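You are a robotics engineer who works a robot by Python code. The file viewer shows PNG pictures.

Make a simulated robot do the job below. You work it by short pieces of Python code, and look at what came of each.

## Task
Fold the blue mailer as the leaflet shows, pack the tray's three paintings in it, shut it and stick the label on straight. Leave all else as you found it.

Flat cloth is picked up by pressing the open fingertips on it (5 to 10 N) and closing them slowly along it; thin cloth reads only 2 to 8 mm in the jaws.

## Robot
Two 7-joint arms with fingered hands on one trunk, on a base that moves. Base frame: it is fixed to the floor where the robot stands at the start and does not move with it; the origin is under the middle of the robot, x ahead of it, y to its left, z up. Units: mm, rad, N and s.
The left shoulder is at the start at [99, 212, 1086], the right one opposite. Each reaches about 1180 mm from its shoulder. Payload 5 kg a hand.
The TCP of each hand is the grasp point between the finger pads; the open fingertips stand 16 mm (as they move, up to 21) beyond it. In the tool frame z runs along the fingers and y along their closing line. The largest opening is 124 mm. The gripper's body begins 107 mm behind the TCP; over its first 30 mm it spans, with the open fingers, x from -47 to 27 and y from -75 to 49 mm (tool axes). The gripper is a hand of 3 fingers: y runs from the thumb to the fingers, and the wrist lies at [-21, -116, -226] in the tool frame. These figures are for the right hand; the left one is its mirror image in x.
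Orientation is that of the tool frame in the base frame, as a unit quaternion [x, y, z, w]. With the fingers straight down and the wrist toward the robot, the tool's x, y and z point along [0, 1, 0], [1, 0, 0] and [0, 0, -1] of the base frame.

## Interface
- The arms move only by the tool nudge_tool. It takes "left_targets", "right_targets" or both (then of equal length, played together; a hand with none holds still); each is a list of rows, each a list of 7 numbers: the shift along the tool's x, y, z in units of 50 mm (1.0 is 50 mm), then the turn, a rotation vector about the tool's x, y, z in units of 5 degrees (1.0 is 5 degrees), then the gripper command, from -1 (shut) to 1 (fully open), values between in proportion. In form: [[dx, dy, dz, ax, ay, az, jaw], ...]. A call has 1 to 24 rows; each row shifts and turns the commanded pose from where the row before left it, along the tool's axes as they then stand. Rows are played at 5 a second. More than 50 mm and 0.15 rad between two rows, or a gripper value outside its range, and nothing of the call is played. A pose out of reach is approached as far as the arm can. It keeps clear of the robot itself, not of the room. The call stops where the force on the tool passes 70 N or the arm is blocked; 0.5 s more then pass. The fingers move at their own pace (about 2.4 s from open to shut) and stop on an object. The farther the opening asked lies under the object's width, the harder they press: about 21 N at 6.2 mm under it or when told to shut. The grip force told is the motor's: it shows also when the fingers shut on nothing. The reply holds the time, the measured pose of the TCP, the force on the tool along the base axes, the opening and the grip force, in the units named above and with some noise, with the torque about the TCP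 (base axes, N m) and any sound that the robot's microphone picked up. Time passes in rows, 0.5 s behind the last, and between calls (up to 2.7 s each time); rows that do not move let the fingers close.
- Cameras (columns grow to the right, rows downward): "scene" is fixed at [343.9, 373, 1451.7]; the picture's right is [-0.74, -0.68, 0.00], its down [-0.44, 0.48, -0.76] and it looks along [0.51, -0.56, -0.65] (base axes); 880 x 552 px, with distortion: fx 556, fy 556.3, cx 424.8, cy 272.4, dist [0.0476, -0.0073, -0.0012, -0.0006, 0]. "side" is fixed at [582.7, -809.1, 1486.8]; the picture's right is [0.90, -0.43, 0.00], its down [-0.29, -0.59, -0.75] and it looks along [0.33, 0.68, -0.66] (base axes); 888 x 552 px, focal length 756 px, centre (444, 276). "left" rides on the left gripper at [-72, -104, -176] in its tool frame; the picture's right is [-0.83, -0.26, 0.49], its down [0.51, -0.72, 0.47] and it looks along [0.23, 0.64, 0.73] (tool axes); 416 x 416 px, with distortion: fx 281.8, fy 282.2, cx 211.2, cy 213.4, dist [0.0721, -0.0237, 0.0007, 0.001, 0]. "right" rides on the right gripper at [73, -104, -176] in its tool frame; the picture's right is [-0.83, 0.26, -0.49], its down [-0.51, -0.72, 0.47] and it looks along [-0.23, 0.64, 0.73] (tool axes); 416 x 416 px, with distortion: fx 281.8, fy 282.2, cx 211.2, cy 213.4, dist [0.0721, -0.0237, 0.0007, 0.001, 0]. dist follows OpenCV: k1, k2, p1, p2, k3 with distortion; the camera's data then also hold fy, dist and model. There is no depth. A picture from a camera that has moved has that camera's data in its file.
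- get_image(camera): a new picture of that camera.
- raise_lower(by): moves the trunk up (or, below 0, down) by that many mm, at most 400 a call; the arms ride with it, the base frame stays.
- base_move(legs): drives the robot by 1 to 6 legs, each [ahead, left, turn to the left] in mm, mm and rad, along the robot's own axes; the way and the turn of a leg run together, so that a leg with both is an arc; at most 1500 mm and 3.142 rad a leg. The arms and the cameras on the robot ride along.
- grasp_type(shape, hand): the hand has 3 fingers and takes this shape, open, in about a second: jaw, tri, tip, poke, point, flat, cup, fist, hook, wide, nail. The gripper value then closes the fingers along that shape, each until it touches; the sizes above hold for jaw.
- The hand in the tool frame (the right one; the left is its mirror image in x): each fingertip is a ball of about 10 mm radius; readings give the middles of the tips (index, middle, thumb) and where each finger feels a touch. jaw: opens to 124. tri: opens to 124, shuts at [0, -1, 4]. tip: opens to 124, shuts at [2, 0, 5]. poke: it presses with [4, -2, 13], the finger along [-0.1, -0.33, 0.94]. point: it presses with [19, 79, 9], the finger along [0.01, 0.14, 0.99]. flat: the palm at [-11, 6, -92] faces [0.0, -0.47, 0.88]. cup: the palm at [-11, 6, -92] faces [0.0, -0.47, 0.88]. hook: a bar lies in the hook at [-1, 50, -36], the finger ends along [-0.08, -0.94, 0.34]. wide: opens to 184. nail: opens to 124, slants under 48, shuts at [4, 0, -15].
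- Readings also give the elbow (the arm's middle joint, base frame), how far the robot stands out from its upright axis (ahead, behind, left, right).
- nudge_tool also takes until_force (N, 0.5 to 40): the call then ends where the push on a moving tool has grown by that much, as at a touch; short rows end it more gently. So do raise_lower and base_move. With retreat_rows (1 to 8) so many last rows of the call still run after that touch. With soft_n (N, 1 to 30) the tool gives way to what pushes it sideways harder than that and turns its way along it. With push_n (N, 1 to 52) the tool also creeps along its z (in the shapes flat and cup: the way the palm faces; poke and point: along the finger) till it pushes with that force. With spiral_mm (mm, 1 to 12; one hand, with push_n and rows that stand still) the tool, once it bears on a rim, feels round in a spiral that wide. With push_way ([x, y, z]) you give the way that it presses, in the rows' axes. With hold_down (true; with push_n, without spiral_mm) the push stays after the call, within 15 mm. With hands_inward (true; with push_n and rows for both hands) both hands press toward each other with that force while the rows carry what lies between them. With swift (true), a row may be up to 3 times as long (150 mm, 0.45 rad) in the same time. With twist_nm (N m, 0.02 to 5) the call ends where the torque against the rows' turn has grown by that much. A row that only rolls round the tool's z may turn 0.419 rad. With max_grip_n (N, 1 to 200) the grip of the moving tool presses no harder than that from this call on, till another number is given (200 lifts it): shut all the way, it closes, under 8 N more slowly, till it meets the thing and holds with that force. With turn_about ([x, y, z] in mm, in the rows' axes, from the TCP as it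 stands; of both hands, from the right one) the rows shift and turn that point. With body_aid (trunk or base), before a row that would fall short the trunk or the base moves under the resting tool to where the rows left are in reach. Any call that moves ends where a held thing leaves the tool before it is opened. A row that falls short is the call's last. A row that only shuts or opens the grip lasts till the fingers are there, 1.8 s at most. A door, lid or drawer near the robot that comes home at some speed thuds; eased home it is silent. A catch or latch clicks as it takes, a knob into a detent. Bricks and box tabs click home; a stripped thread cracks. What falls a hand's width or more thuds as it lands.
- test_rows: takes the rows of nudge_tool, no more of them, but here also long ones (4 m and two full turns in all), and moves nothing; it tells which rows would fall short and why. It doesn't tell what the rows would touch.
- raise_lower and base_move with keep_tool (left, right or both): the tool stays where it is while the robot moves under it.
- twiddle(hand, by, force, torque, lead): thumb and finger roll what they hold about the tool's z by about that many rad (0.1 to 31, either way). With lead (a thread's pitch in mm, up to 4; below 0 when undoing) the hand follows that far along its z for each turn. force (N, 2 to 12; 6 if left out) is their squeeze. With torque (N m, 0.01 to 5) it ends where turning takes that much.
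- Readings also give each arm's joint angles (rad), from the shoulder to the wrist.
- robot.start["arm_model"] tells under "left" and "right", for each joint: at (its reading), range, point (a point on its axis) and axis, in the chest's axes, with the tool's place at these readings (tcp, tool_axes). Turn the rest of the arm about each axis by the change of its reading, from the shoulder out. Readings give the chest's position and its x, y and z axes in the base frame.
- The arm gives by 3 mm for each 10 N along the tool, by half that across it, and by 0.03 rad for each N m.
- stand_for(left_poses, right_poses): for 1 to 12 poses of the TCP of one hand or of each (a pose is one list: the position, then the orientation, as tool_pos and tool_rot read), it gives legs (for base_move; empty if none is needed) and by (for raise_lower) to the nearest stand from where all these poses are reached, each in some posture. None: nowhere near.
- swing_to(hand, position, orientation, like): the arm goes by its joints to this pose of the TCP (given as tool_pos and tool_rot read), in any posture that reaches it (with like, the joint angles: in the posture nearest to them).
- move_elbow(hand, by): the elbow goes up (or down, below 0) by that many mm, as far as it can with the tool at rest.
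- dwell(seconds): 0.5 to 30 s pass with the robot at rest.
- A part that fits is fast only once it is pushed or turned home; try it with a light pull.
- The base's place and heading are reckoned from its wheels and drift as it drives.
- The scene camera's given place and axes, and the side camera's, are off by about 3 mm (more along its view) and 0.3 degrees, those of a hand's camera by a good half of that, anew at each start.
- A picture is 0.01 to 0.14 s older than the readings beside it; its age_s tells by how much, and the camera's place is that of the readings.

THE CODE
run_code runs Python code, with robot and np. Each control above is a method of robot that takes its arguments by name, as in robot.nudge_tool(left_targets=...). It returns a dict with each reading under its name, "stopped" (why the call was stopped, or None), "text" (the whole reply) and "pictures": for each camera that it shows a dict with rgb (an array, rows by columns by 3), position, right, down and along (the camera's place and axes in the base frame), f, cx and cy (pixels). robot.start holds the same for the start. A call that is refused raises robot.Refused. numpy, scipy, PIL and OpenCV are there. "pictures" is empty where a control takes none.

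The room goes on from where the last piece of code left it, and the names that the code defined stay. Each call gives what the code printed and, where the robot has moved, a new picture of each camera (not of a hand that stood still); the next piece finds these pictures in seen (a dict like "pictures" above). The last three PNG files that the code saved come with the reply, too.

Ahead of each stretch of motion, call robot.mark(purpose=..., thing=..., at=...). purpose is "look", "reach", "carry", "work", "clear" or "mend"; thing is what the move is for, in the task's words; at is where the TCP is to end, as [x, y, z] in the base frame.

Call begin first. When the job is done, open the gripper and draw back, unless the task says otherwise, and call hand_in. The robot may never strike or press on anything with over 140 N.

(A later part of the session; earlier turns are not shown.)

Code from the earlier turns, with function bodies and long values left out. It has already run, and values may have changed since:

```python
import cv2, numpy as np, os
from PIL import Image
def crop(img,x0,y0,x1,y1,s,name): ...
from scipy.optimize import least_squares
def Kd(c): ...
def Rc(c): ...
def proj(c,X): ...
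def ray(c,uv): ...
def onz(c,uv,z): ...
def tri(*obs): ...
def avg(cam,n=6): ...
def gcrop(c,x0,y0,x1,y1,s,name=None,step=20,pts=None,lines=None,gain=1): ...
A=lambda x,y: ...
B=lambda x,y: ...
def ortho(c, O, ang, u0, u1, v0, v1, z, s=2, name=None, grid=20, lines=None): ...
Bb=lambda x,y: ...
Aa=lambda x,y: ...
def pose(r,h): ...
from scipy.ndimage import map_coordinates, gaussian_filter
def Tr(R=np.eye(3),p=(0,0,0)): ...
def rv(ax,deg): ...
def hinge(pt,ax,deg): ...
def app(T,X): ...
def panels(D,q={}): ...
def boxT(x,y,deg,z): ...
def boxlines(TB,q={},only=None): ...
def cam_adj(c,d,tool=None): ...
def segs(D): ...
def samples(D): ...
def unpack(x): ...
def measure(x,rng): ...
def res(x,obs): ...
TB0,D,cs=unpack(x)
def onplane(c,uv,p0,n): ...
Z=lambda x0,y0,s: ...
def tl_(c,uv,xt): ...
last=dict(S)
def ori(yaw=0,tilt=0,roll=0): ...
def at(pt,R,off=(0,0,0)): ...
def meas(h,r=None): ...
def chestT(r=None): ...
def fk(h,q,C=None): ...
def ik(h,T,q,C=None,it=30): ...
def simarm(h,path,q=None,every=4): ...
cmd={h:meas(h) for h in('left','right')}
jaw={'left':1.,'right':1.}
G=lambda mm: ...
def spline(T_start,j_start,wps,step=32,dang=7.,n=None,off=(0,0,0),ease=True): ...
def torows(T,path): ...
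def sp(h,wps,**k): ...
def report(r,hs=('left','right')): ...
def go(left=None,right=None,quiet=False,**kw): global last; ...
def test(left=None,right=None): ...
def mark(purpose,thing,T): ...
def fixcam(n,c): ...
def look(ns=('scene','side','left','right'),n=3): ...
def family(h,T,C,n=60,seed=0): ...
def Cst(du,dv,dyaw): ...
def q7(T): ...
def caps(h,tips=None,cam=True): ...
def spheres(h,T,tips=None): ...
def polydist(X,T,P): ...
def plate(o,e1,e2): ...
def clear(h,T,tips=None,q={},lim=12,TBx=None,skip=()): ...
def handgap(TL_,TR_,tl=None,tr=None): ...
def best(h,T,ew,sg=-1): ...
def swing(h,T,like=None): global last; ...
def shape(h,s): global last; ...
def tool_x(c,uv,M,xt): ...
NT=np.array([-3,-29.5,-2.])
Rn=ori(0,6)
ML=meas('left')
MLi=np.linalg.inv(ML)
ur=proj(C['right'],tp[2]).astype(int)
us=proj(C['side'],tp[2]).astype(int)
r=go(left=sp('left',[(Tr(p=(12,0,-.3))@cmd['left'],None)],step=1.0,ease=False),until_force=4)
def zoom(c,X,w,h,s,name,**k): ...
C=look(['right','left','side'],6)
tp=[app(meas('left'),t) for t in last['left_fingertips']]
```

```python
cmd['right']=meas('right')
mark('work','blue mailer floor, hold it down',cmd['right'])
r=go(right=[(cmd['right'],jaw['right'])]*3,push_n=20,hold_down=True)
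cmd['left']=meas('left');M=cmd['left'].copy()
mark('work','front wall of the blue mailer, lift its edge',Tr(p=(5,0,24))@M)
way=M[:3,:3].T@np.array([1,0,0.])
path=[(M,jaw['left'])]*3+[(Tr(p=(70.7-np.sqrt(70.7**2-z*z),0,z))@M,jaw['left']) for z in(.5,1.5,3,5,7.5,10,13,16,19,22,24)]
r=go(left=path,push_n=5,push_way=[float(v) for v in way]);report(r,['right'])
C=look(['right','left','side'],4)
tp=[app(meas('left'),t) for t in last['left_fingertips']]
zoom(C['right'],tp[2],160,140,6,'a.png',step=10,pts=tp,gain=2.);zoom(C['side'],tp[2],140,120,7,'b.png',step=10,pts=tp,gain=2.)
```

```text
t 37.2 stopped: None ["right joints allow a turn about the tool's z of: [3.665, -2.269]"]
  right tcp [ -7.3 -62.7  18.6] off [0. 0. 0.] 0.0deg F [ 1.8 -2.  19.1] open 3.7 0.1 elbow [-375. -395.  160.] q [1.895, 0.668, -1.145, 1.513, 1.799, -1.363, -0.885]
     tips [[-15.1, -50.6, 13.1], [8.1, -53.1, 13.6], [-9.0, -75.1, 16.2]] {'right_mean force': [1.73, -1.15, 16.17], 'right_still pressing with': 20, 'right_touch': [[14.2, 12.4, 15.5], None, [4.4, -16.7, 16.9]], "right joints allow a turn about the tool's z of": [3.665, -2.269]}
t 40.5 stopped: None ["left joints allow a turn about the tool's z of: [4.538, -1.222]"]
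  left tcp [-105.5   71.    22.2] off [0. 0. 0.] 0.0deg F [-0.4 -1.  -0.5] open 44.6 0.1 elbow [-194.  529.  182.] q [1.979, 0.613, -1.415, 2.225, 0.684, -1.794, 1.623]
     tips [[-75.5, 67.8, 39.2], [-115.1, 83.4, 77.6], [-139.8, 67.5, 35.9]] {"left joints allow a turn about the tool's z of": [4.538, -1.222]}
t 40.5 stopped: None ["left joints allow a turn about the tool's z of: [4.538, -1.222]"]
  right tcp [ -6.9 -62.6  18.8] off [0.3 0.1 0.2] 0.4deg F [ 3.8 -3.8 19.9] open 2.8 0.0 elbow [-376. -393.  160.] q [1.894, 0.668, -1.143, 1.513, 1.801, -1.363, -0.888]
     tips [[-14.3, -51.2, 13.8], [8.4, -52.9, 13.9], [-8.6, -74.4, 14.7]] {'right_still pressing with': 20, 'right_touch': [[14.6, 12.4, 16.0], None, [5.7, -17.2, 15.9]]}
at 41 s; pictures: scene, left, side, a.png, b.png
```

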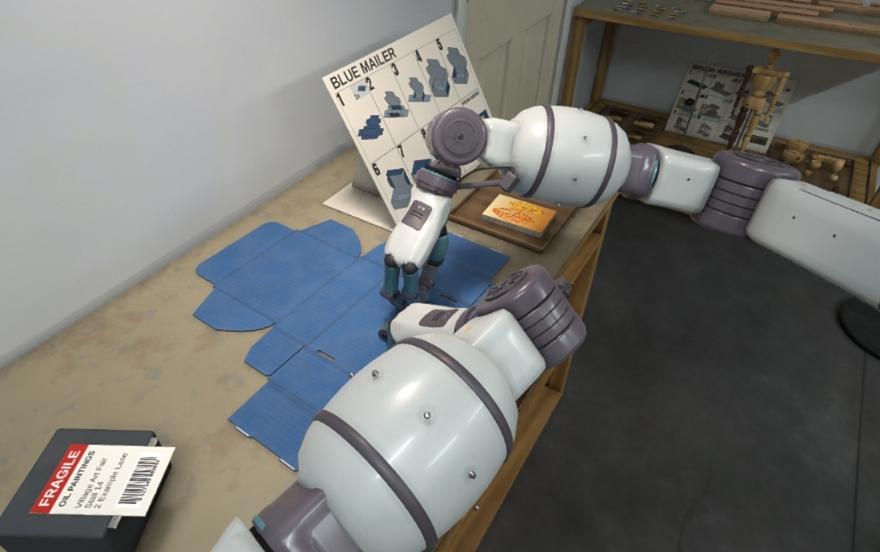

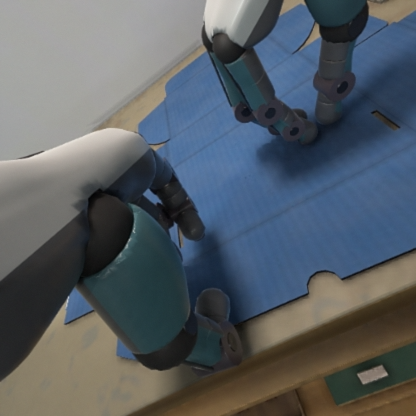

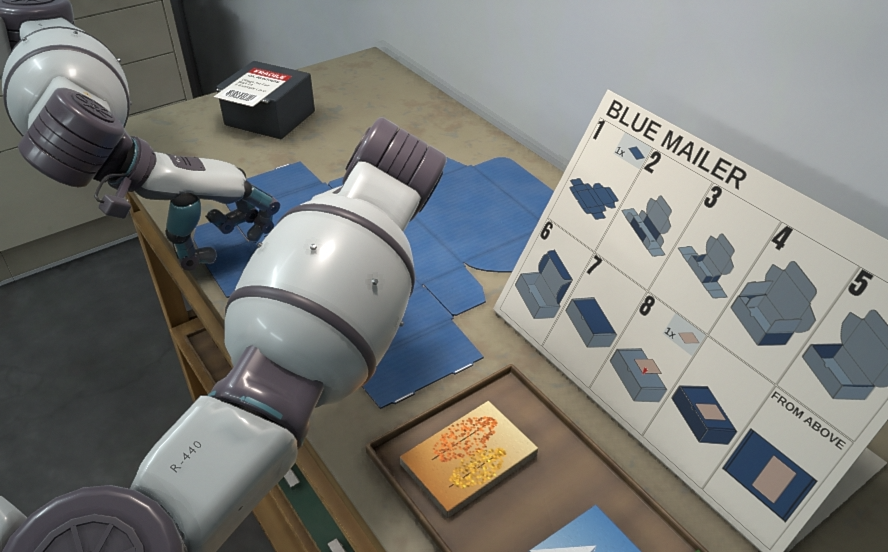

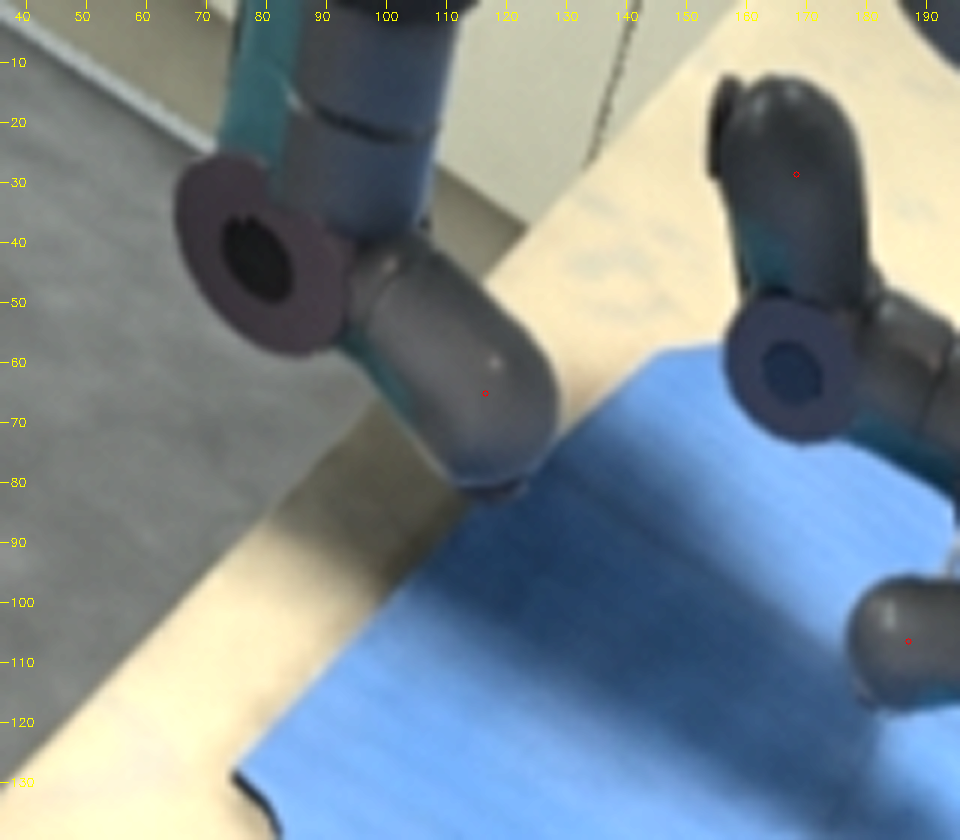

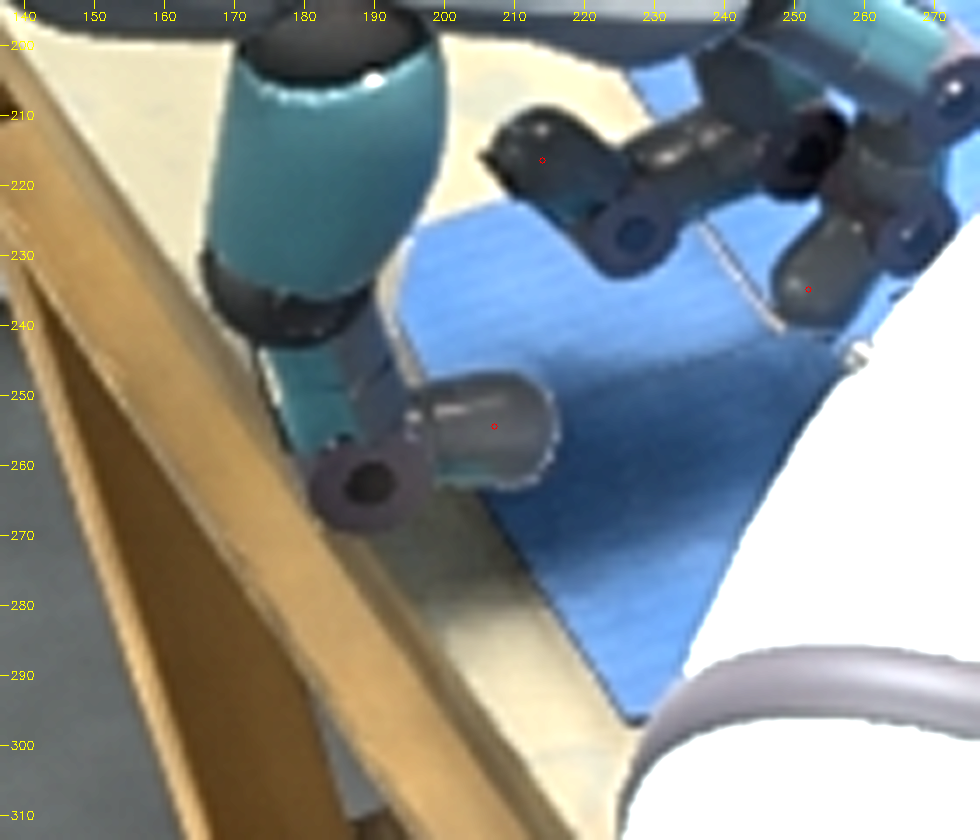

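```python
def BT(u,v,deg): return Tr(rv((0,0,1),deg),(u,v,1.))
def edge_pts(q,TBx,top=True):
    P=[];N=[];Nz=[];I=[]
    for n,(T,Q) in panels(D,q).items():
        if n in('floor','sL','sR'): continue
        T=TBx@T;cen=Q.mean(0)
        for k,(a,b) in enumerate(zip(Q,np.roll(Q,-1,0))):
            L=np.linalg.norm(b-a)
            m=int(L/7)
            if L<17: continue
            t=(b-a)/L;nn=np.array([t[1],-t[0],0]);nn*=np.sign(np.dot(nn,a-cen))
            for s in np.linspace(4/L,1-4/L,m): P.append(app(T,a+(b-a)*s));N.append(T[:3,:3]@nn);Nz.append(T[:3,2]);I.append(n)
    return np.array(P),np.array(N),np.array(Nz),np.array(I)
def fitbox(C,pose0,q0,free,rngs=(6,4,3),fitpose=True,verbose=True,cams=None):
    x=np.r_[pose0,[q0.get(k,0.) for k in free]].astype(float);x0=x.copy()
    def mk(x): q=dict(q0);q.update(zip(free,x[3:]));return q,BT(*x[:3])
    for rng in rngs:
        P,N,Nz,I=edge_pts(*mk(x));obs=[]
        for cn,c in C.items():
            if cams and cn not in cams: continue
            im=c['rgb'].astype(float);bl=(im[...,2]-im[...,0])/(im[...,2]+im[...,0]+25);lum=im[...,2]
            sg=np.sign(((c['position']-P)*Nz).sum(1))[:,None];Pt=P+Nz*sg*1.0
            u=proj(c,Pt);t=proj(c,Pt+np.cross(N,Nz))-u;t/=np.linalg.norm(t,axis=1)[:,None]+1e-9;m=np.c_[-t[:,1],t[:,0]]
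            m*=np.sign(((proj(c,Pt+N)-u)*m).sum(1))[:,None]
            ts=np.arange(-rng,rng+.01,.25)
            for i in range(len(P)):
                if not(8<u[i,0]<im.shape[1]-8 and 8<u[i,1]<im.shape[0]-8): continue
                uv=u[i]+ts[:,None,None]*m[i]+np.array([-1.5,0,1.5])[None,:,None]*t[i]
                b=map_coordinates(bl,[uv[...,1],uv[...,0]],order=1).mean(1)
                if b[0]<.2 or b[-1]>.06: continue
                br=map_coordinates(im[...,2]-im[...,0],[uv[...,1],uv[...,0]],order=1).mean(1)
                faces=np.dot(N[i],c['position']-P[i])>0
                th=br[:3].mean()/2 if faces else (br[:3].mean()+br[-3:].mean())/2
                j=np.argmax(br<th)
                if j==0: continue
                s=ts[j-1]+.25*(br[j-1]-th)/(br[j-1]-br[j]);obs.append((cn,i,u[i]+s*m[i],m[i],sg[i,0]))
        cn_=np.array([o[0] for o in obs]);ii=np.array([o[1] for o in obs]);U=np.array([o[2] for o in obs]);Mm=np.array([o[3] for o in obs]);SG=np.array([o[4] for o in obs])
        def f(x):
            P,N,Nz,_=edge_pts(*mk(x));r=np.zeros(len(obs))
            for cn in set(cn_):
                k=cn_==cn;r[k]=((proj(C[cn],P[ii[k]]+Nz[ii[k]]*SG[k,None])-U[k])*Mm[k]).sum(1)*(1 if cn in('scene','side') else .6)
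            return np.r_[r,(x[:3]-x0[:3])*(.02 if fitpose else 100),(x[3:]-x0[3:])*.02]
        so=least_squares(f,x,loss='cauchy',f_scale=.6);x=so.x
    q,T=mk(x)
    if verbose: print('pose',x[:3].round(2),{k:(round(float(q[k]),1),int((I[ii]==k).sum())) for k in free},'n',len(obs),'med',np.median(np.abs(so.fun[:len(obs)])).round(2))
    return x[:3],q
def show(C,pose,q,files=('a.png','b.png','c.png'),cams=('scene','side','hands'),gain=1.3,only=None,pts=None):
    L=boxlines(BT(*pose),q,only)
    for f,cn in zip(files,cams):
        if cn=='hands': Image.fromarray(np.hstack([gcrop(C[h],0,0,416,416,2,None,lines=L,gain=gain,pts=pts) for h in('left','right')])).save(f)
        elif cn=='scene': gcrop(C[cn],180,110,560,490,3,f,lines=L,gain=gain,pts=pts)
        elif cn=='side': gcrop(C[cn],160,30,570,420,3,f,lines=L,gain=gain,pts=pts)
        else: gcrop(C[cn],0,0,416,416,3,f,lines=L,gain=gain,pts=pts)
C=look(n=4)
bp,Q=fitbox(C,(2,0,-2.3),{},['F'])
show(C,bp,Q)
```

```text
pose [ 4.41 -2.38 -2.21] {'F': (1.3, 37)} n 424 med 0.22
at 41 s; pictures: a.png, b.png, c.png
```

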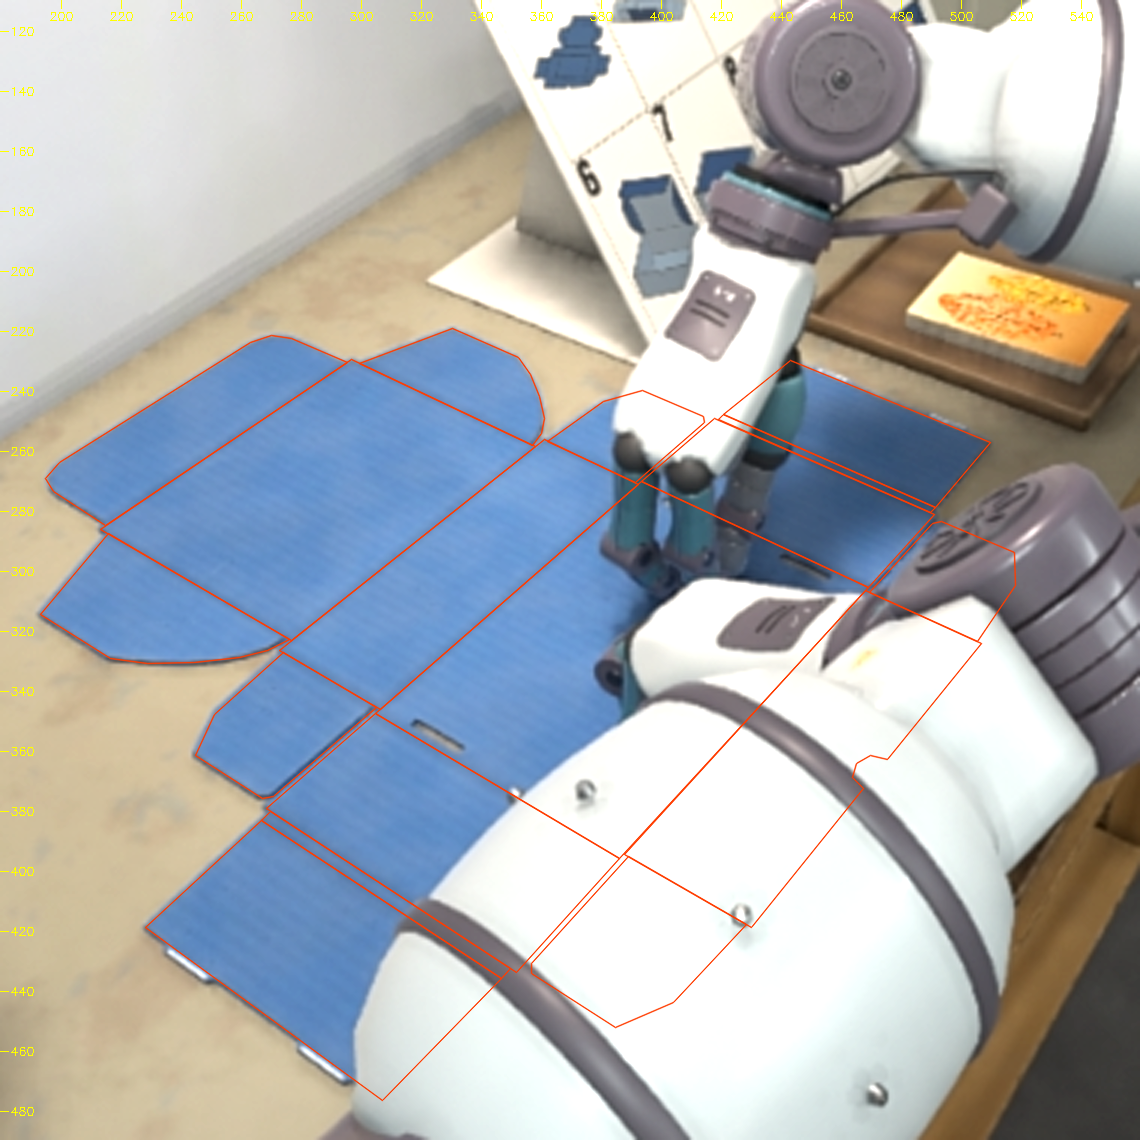

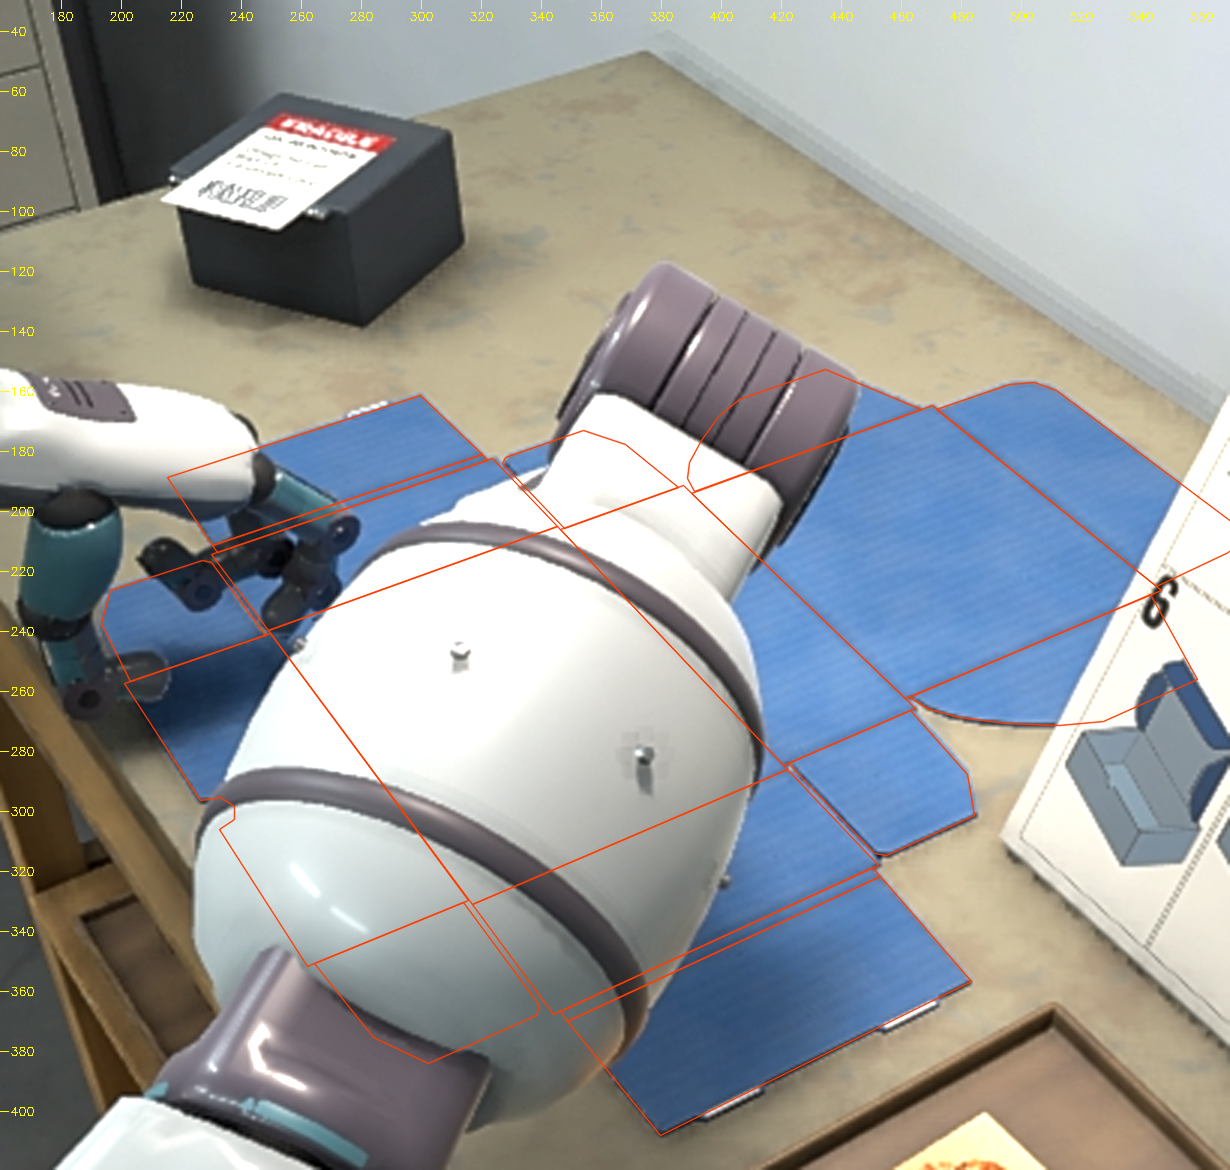

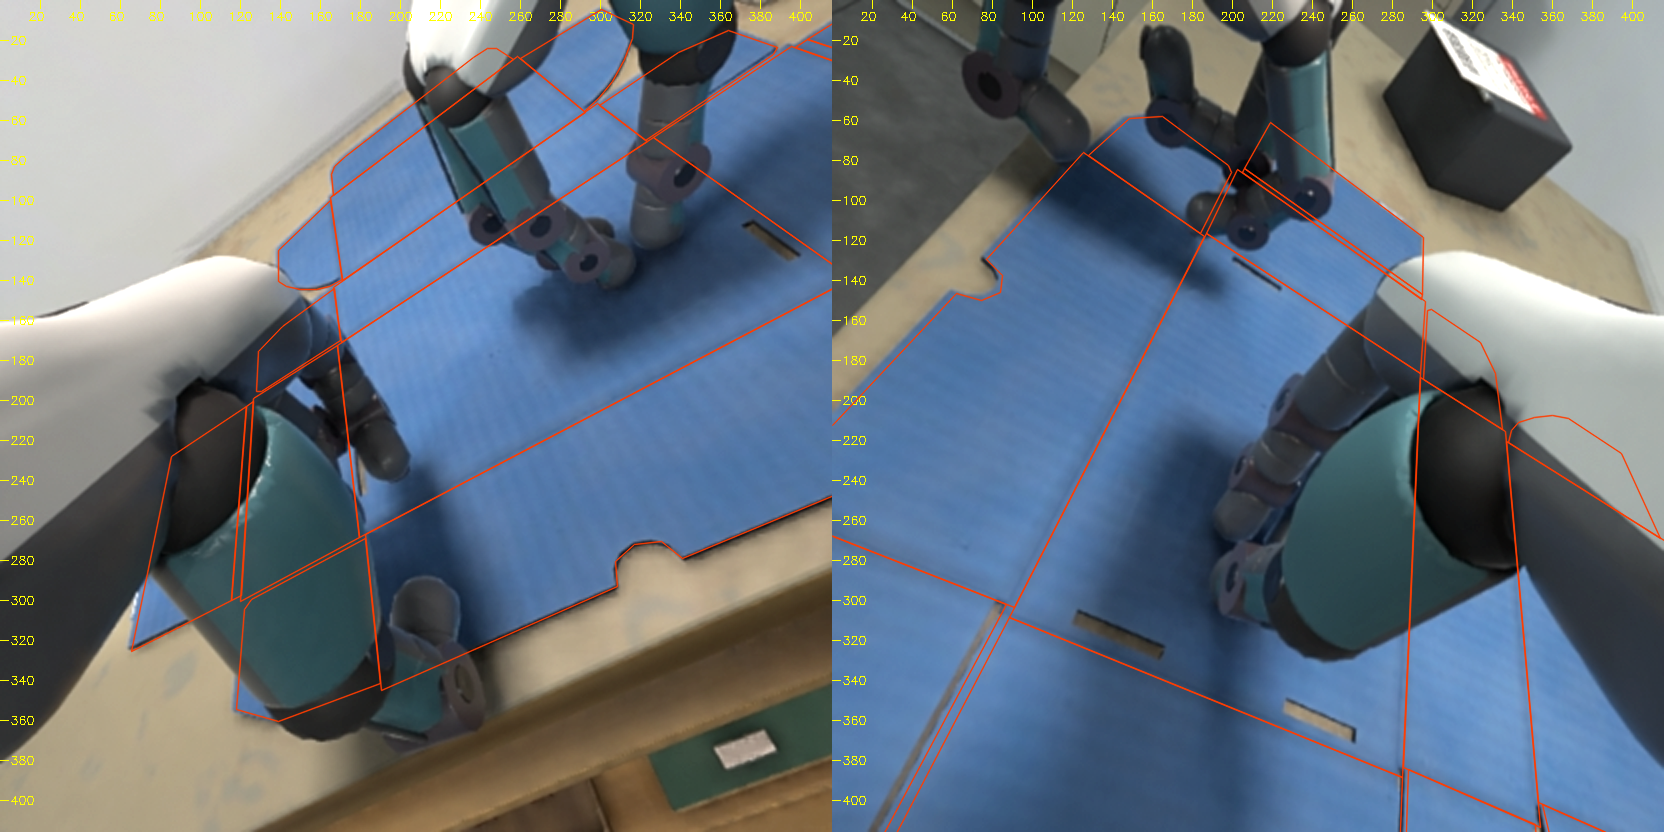

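```python
Rn=ori(-2.2,7)
mark('mend','front wall of the blue mailer, nail to the table before its edge',at((-150,60,11),Rn,(-3,-40,-12)))
go(left=sp('left',[(at((-152,62,26),Rn,(-3,-39,-12)),G(58)),(at((-156,60,17),Rn,(-3,-39,-12)),G(58))],n=7))
print(last['left_fingertips'])
```

```text
t 43.0 stopped: None ["left joints allow a turn about the tool's z of: [4.538, -1.222]"]
  left tcp [-114.2   62.4   10.6] off [1.5 1.  0.8] 0.3deg F [-0.6 -1.1  0.3] open 58.0 0.0 elbow [-195.  523.  171.] q [1.962, 0.597, -1.435, 2.236, 0.644, -1.784, 1.618]
     tips [[-76.0, 60.3, 21.3], [-124.0, 74.9, 66.0], [-154.9, 62.3, 13.9]] {'left_touch': [None, None, [2.9, -36.4, 5.3]], "left joints allow a turn about the tool's z of": [4.538, -1.222]}
[[-0.7, 39.3, -6.1], [12.2, -3.6, -56.2], [-1.6, -40.0, -8.1]]
at 43 s; pictures: scene, left, side
```

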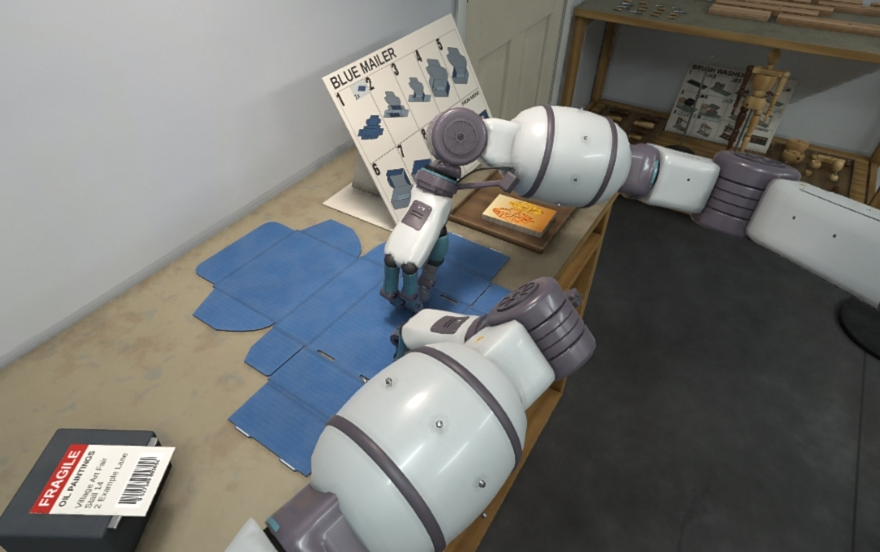

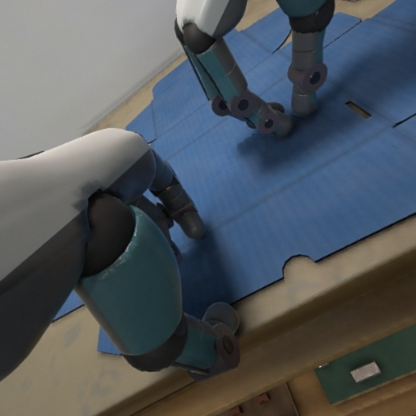

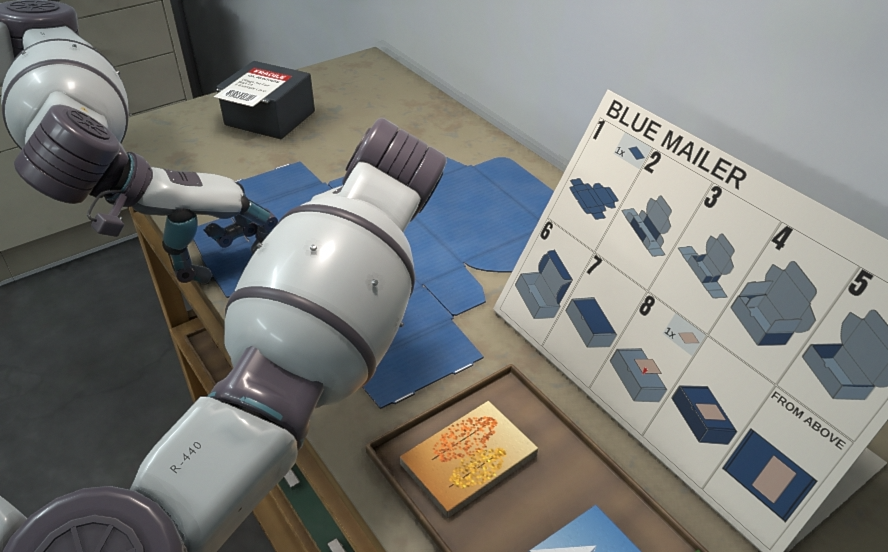

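```python
NT=np.array([-1.6,-36.4,5.3])
cmd['left']=meas('left');M=cmd['left'].copy();d=rv((0,0,1),-2.2)@[1,0,0]
mark('work','front wall of the blue mailer, nail under its edge',Tr(p=d*13)@M)
way=[float(v) for v in M[:3,:3].T@np.array([0,0,-1.])]
path=[(M,jaw['left'])]*2+[(Tr(p=d*s)@M,jaw['left']) for s in(2,4,6,7.5,9,10,11,12,13)]
r=go(left=path,push_n=3.5,push_way=way);report(r,['right']);print('nail',app(meas('left'),NT).round(1),r['left_fingertips'])
C=look(n=4);bp,Q=fitbox(C,bp,{},['F'])
tp=[app(meas('left'),t) for t in last['left_fingertips']]
zoom(C['right'],tp[2],100,90,10,'a.png',step=10,pts=tp,gain=2.2);zoom(C['side'],tp[2],80,70,12,'b.png',step=10,pts=tp,gain=2.2);zoom(C['left'],tp[2],120,100,8,'c.png',step=10,pts=tp,gain=2.)
```

```text
t 45.6 stopped: None ["left joints allow a turn about the tool's z of: [4.538, -1.222]"]
  left tcp [-102.5   60.8   10.8] off [0. 0. 0.] 0.0deg F [-7.   1.3  4.4] open 58.5 0.1 elbow [-190.  528.  172.] q [1.96, 0.599, -1.426, 2.208, 0.651, -1.765, 1.593]
     tips [[-64.2, 58.7, 21.3], [-112.0, 73.2, 66.3], [-143.9, 61.1, 13.7]] {'left_touch': [None, None, [3.0, -39.0, 4.8]], "left joints allow a turn about the tool's z of": [4.538, -1.222]}
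t 45.6 stopped: None ["left joints allow a turn about the tool's z of: [4.538, -1.222]"]
  right tcp [ -8.8 -62.3  20.2] off [-1.5  0.5  1.6] 0.2deg F [ 1.1 -3.3 19. ] open 2.8 0.0 elbow [-375. -391.  159.] q [1.894, 0.668, -1.145, 1.515, 1.799, -1.363, -0.885]
     tips [[-15.3, -50.2, 15.0], [6.6, -52.6, 15.2], [-8.7, -73.7, 16.3]] {'right_still pressing with': 20, 'right_touch': [[13.5, 11.6, 16.0], None, [2.6, -18.0, 15.6]]}
nail [-138.1   60.5    1.5] [[-0.7, 39.3, -6.1], [12.2, -3.6, -56.2], [-1.2, -40.8, -7.5]]
pose [ 4.36 -2.31 -2.23] {'F': (2.4, 40)} n 418 med 0.26
at 46 s; pictures: scene, left, side, a.png, b.png, c.png
```

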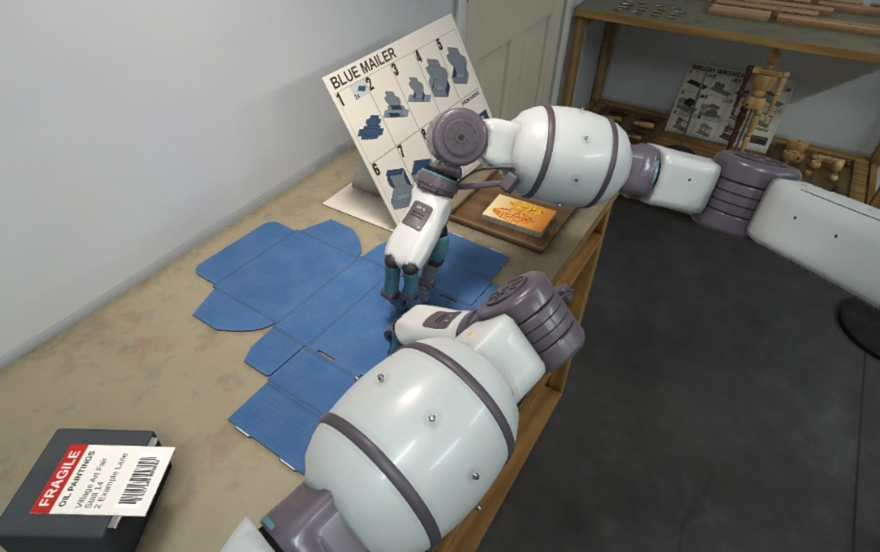

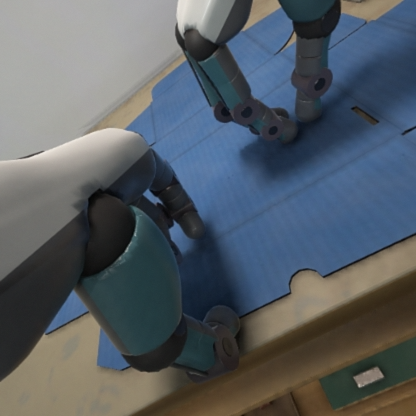

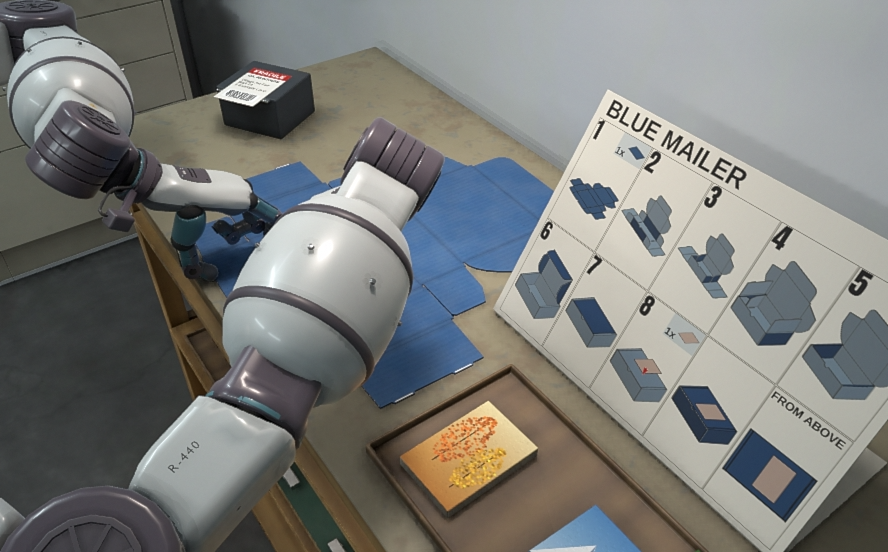

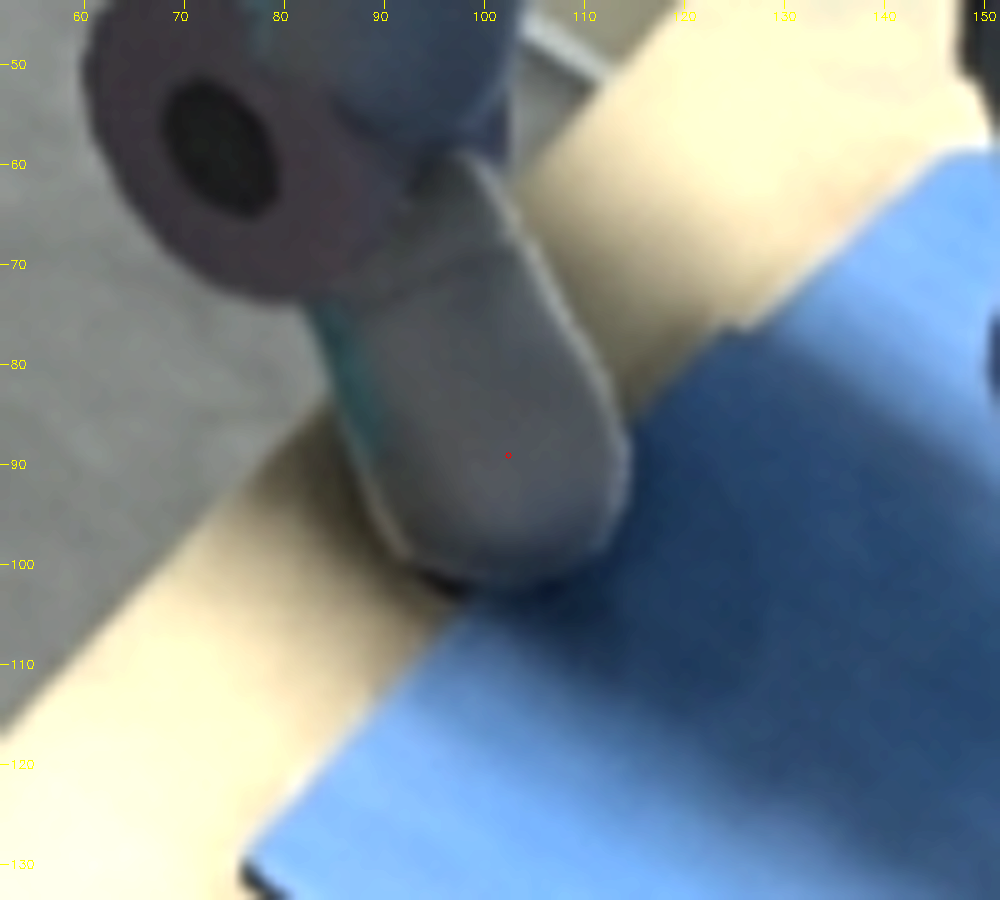

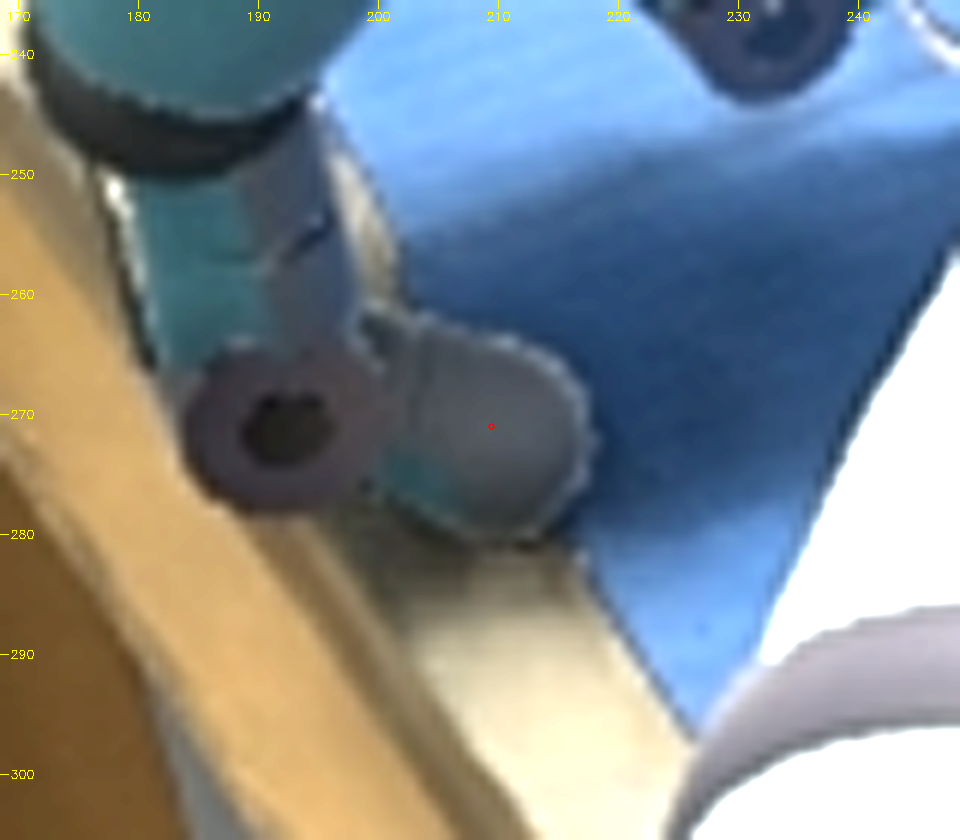

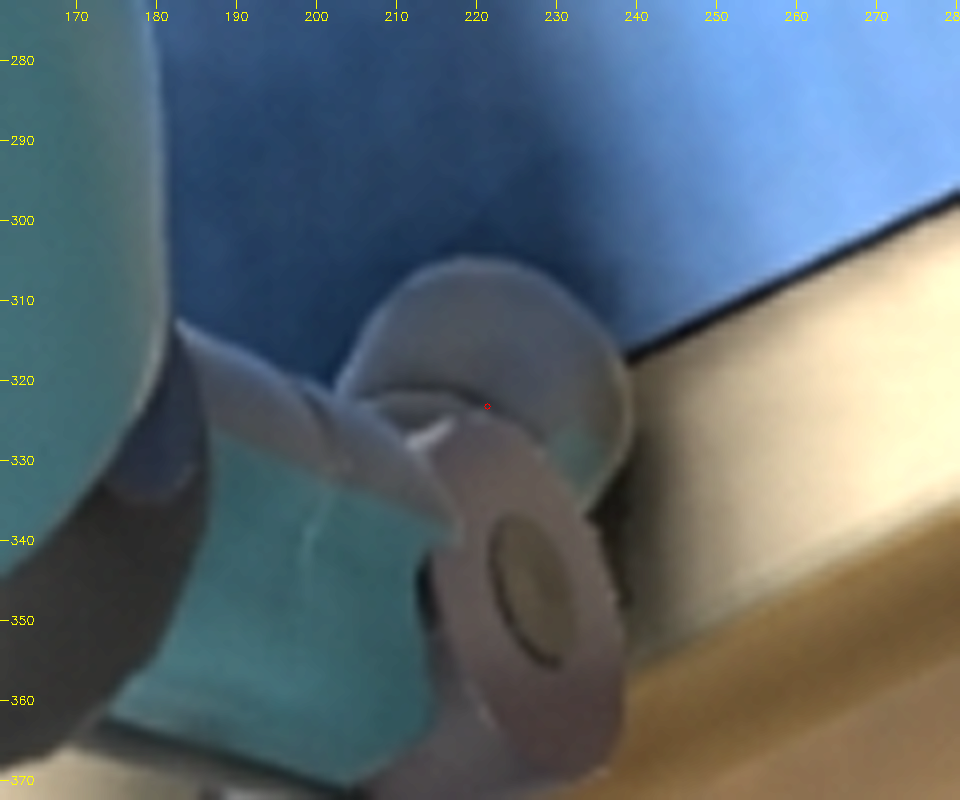

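```python
def wallpt(th,r,v,off=0,side='F',bp_=None):
    """point at radius r on front/back wall at angle th, off mm out from its outer face centre plane"""
    t=np.radians(th);s=-1 if side=='F' else 1
    return app(BT(*(bp if bp_ is None else bp_)),[s*(D['a']+r*np.cos(t)+off*np.sin(t)),v,r*np.sin(t)-off*np.cos(t)])
cmd['left']=meas('left');M=cmd['left'].copy();n0=app(M,NT)
vb=app(np.linalg.inv(BT(*bp)),n0)[1];e0=wallpt(0,70,vb);vax=BT(*bp)[:3,1]
def liftpose(th,k=.7): return at(n0+wallpt(th,70,vb)-e0,rv(vax,k*th)@M[:3,:3],NT)
mark('work','front wall of the blue mailer, lift it',liftpose(40))
way=[float(v) for v in M[:3,:3].T@d]
r=go(left=[(liftpose(t),jaw['left']) for t in(.5,1.5,3,5,7.5,10,12,13)],push_n=4,push_way=way);print('nail',app(meas('left'),NT).round(1),liftpose(13)[:3,3].round(1))
C=look(n=3);bp,Q=fitbox(C,bp,{'F':13},['F'],rngs=(9,5,3))
tp=[app(meas('left'),t) for t in last['left_fingertips']]
zoom(C['right'],tp[2],160,140,6,'a.png',step=10,pts=tp,gain=2.);zoom(C['side'],tp[2],140,120,7,'b.png',step=10,pts=tp,gain=2.)
```

```text
t 47.7 stopped: None ["left joints allow a turn about the tool's z of: [4.363, -1.396]"]
  left tcp [-100.    61.8   18.8] off [0. 0. 0.] 0.0deg F [0.  0.  0.1] open 57.6 0.0 elbow [-192.  522.  177.] q [1.963, 0.595, -1.353, 2.14, 0.829, -1.756, 1.529]
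     tips [[-60.6, 59.5, 23.4], [-101.0, 74.0, 75.1], [-140.3, 62.4, 28.0]] {"left joints allow a turn about the tool's z of": [4.363, -1.396]}
nail [-136.6   61.7   14.9] [-99.7  60.7  20.8]
pose [ 5.03 -2.33 -2.57] {'F': (2.1, 43)} n 390 med 0.21
at 48 s; pictures: scene, left, side, a.png, b.png
```

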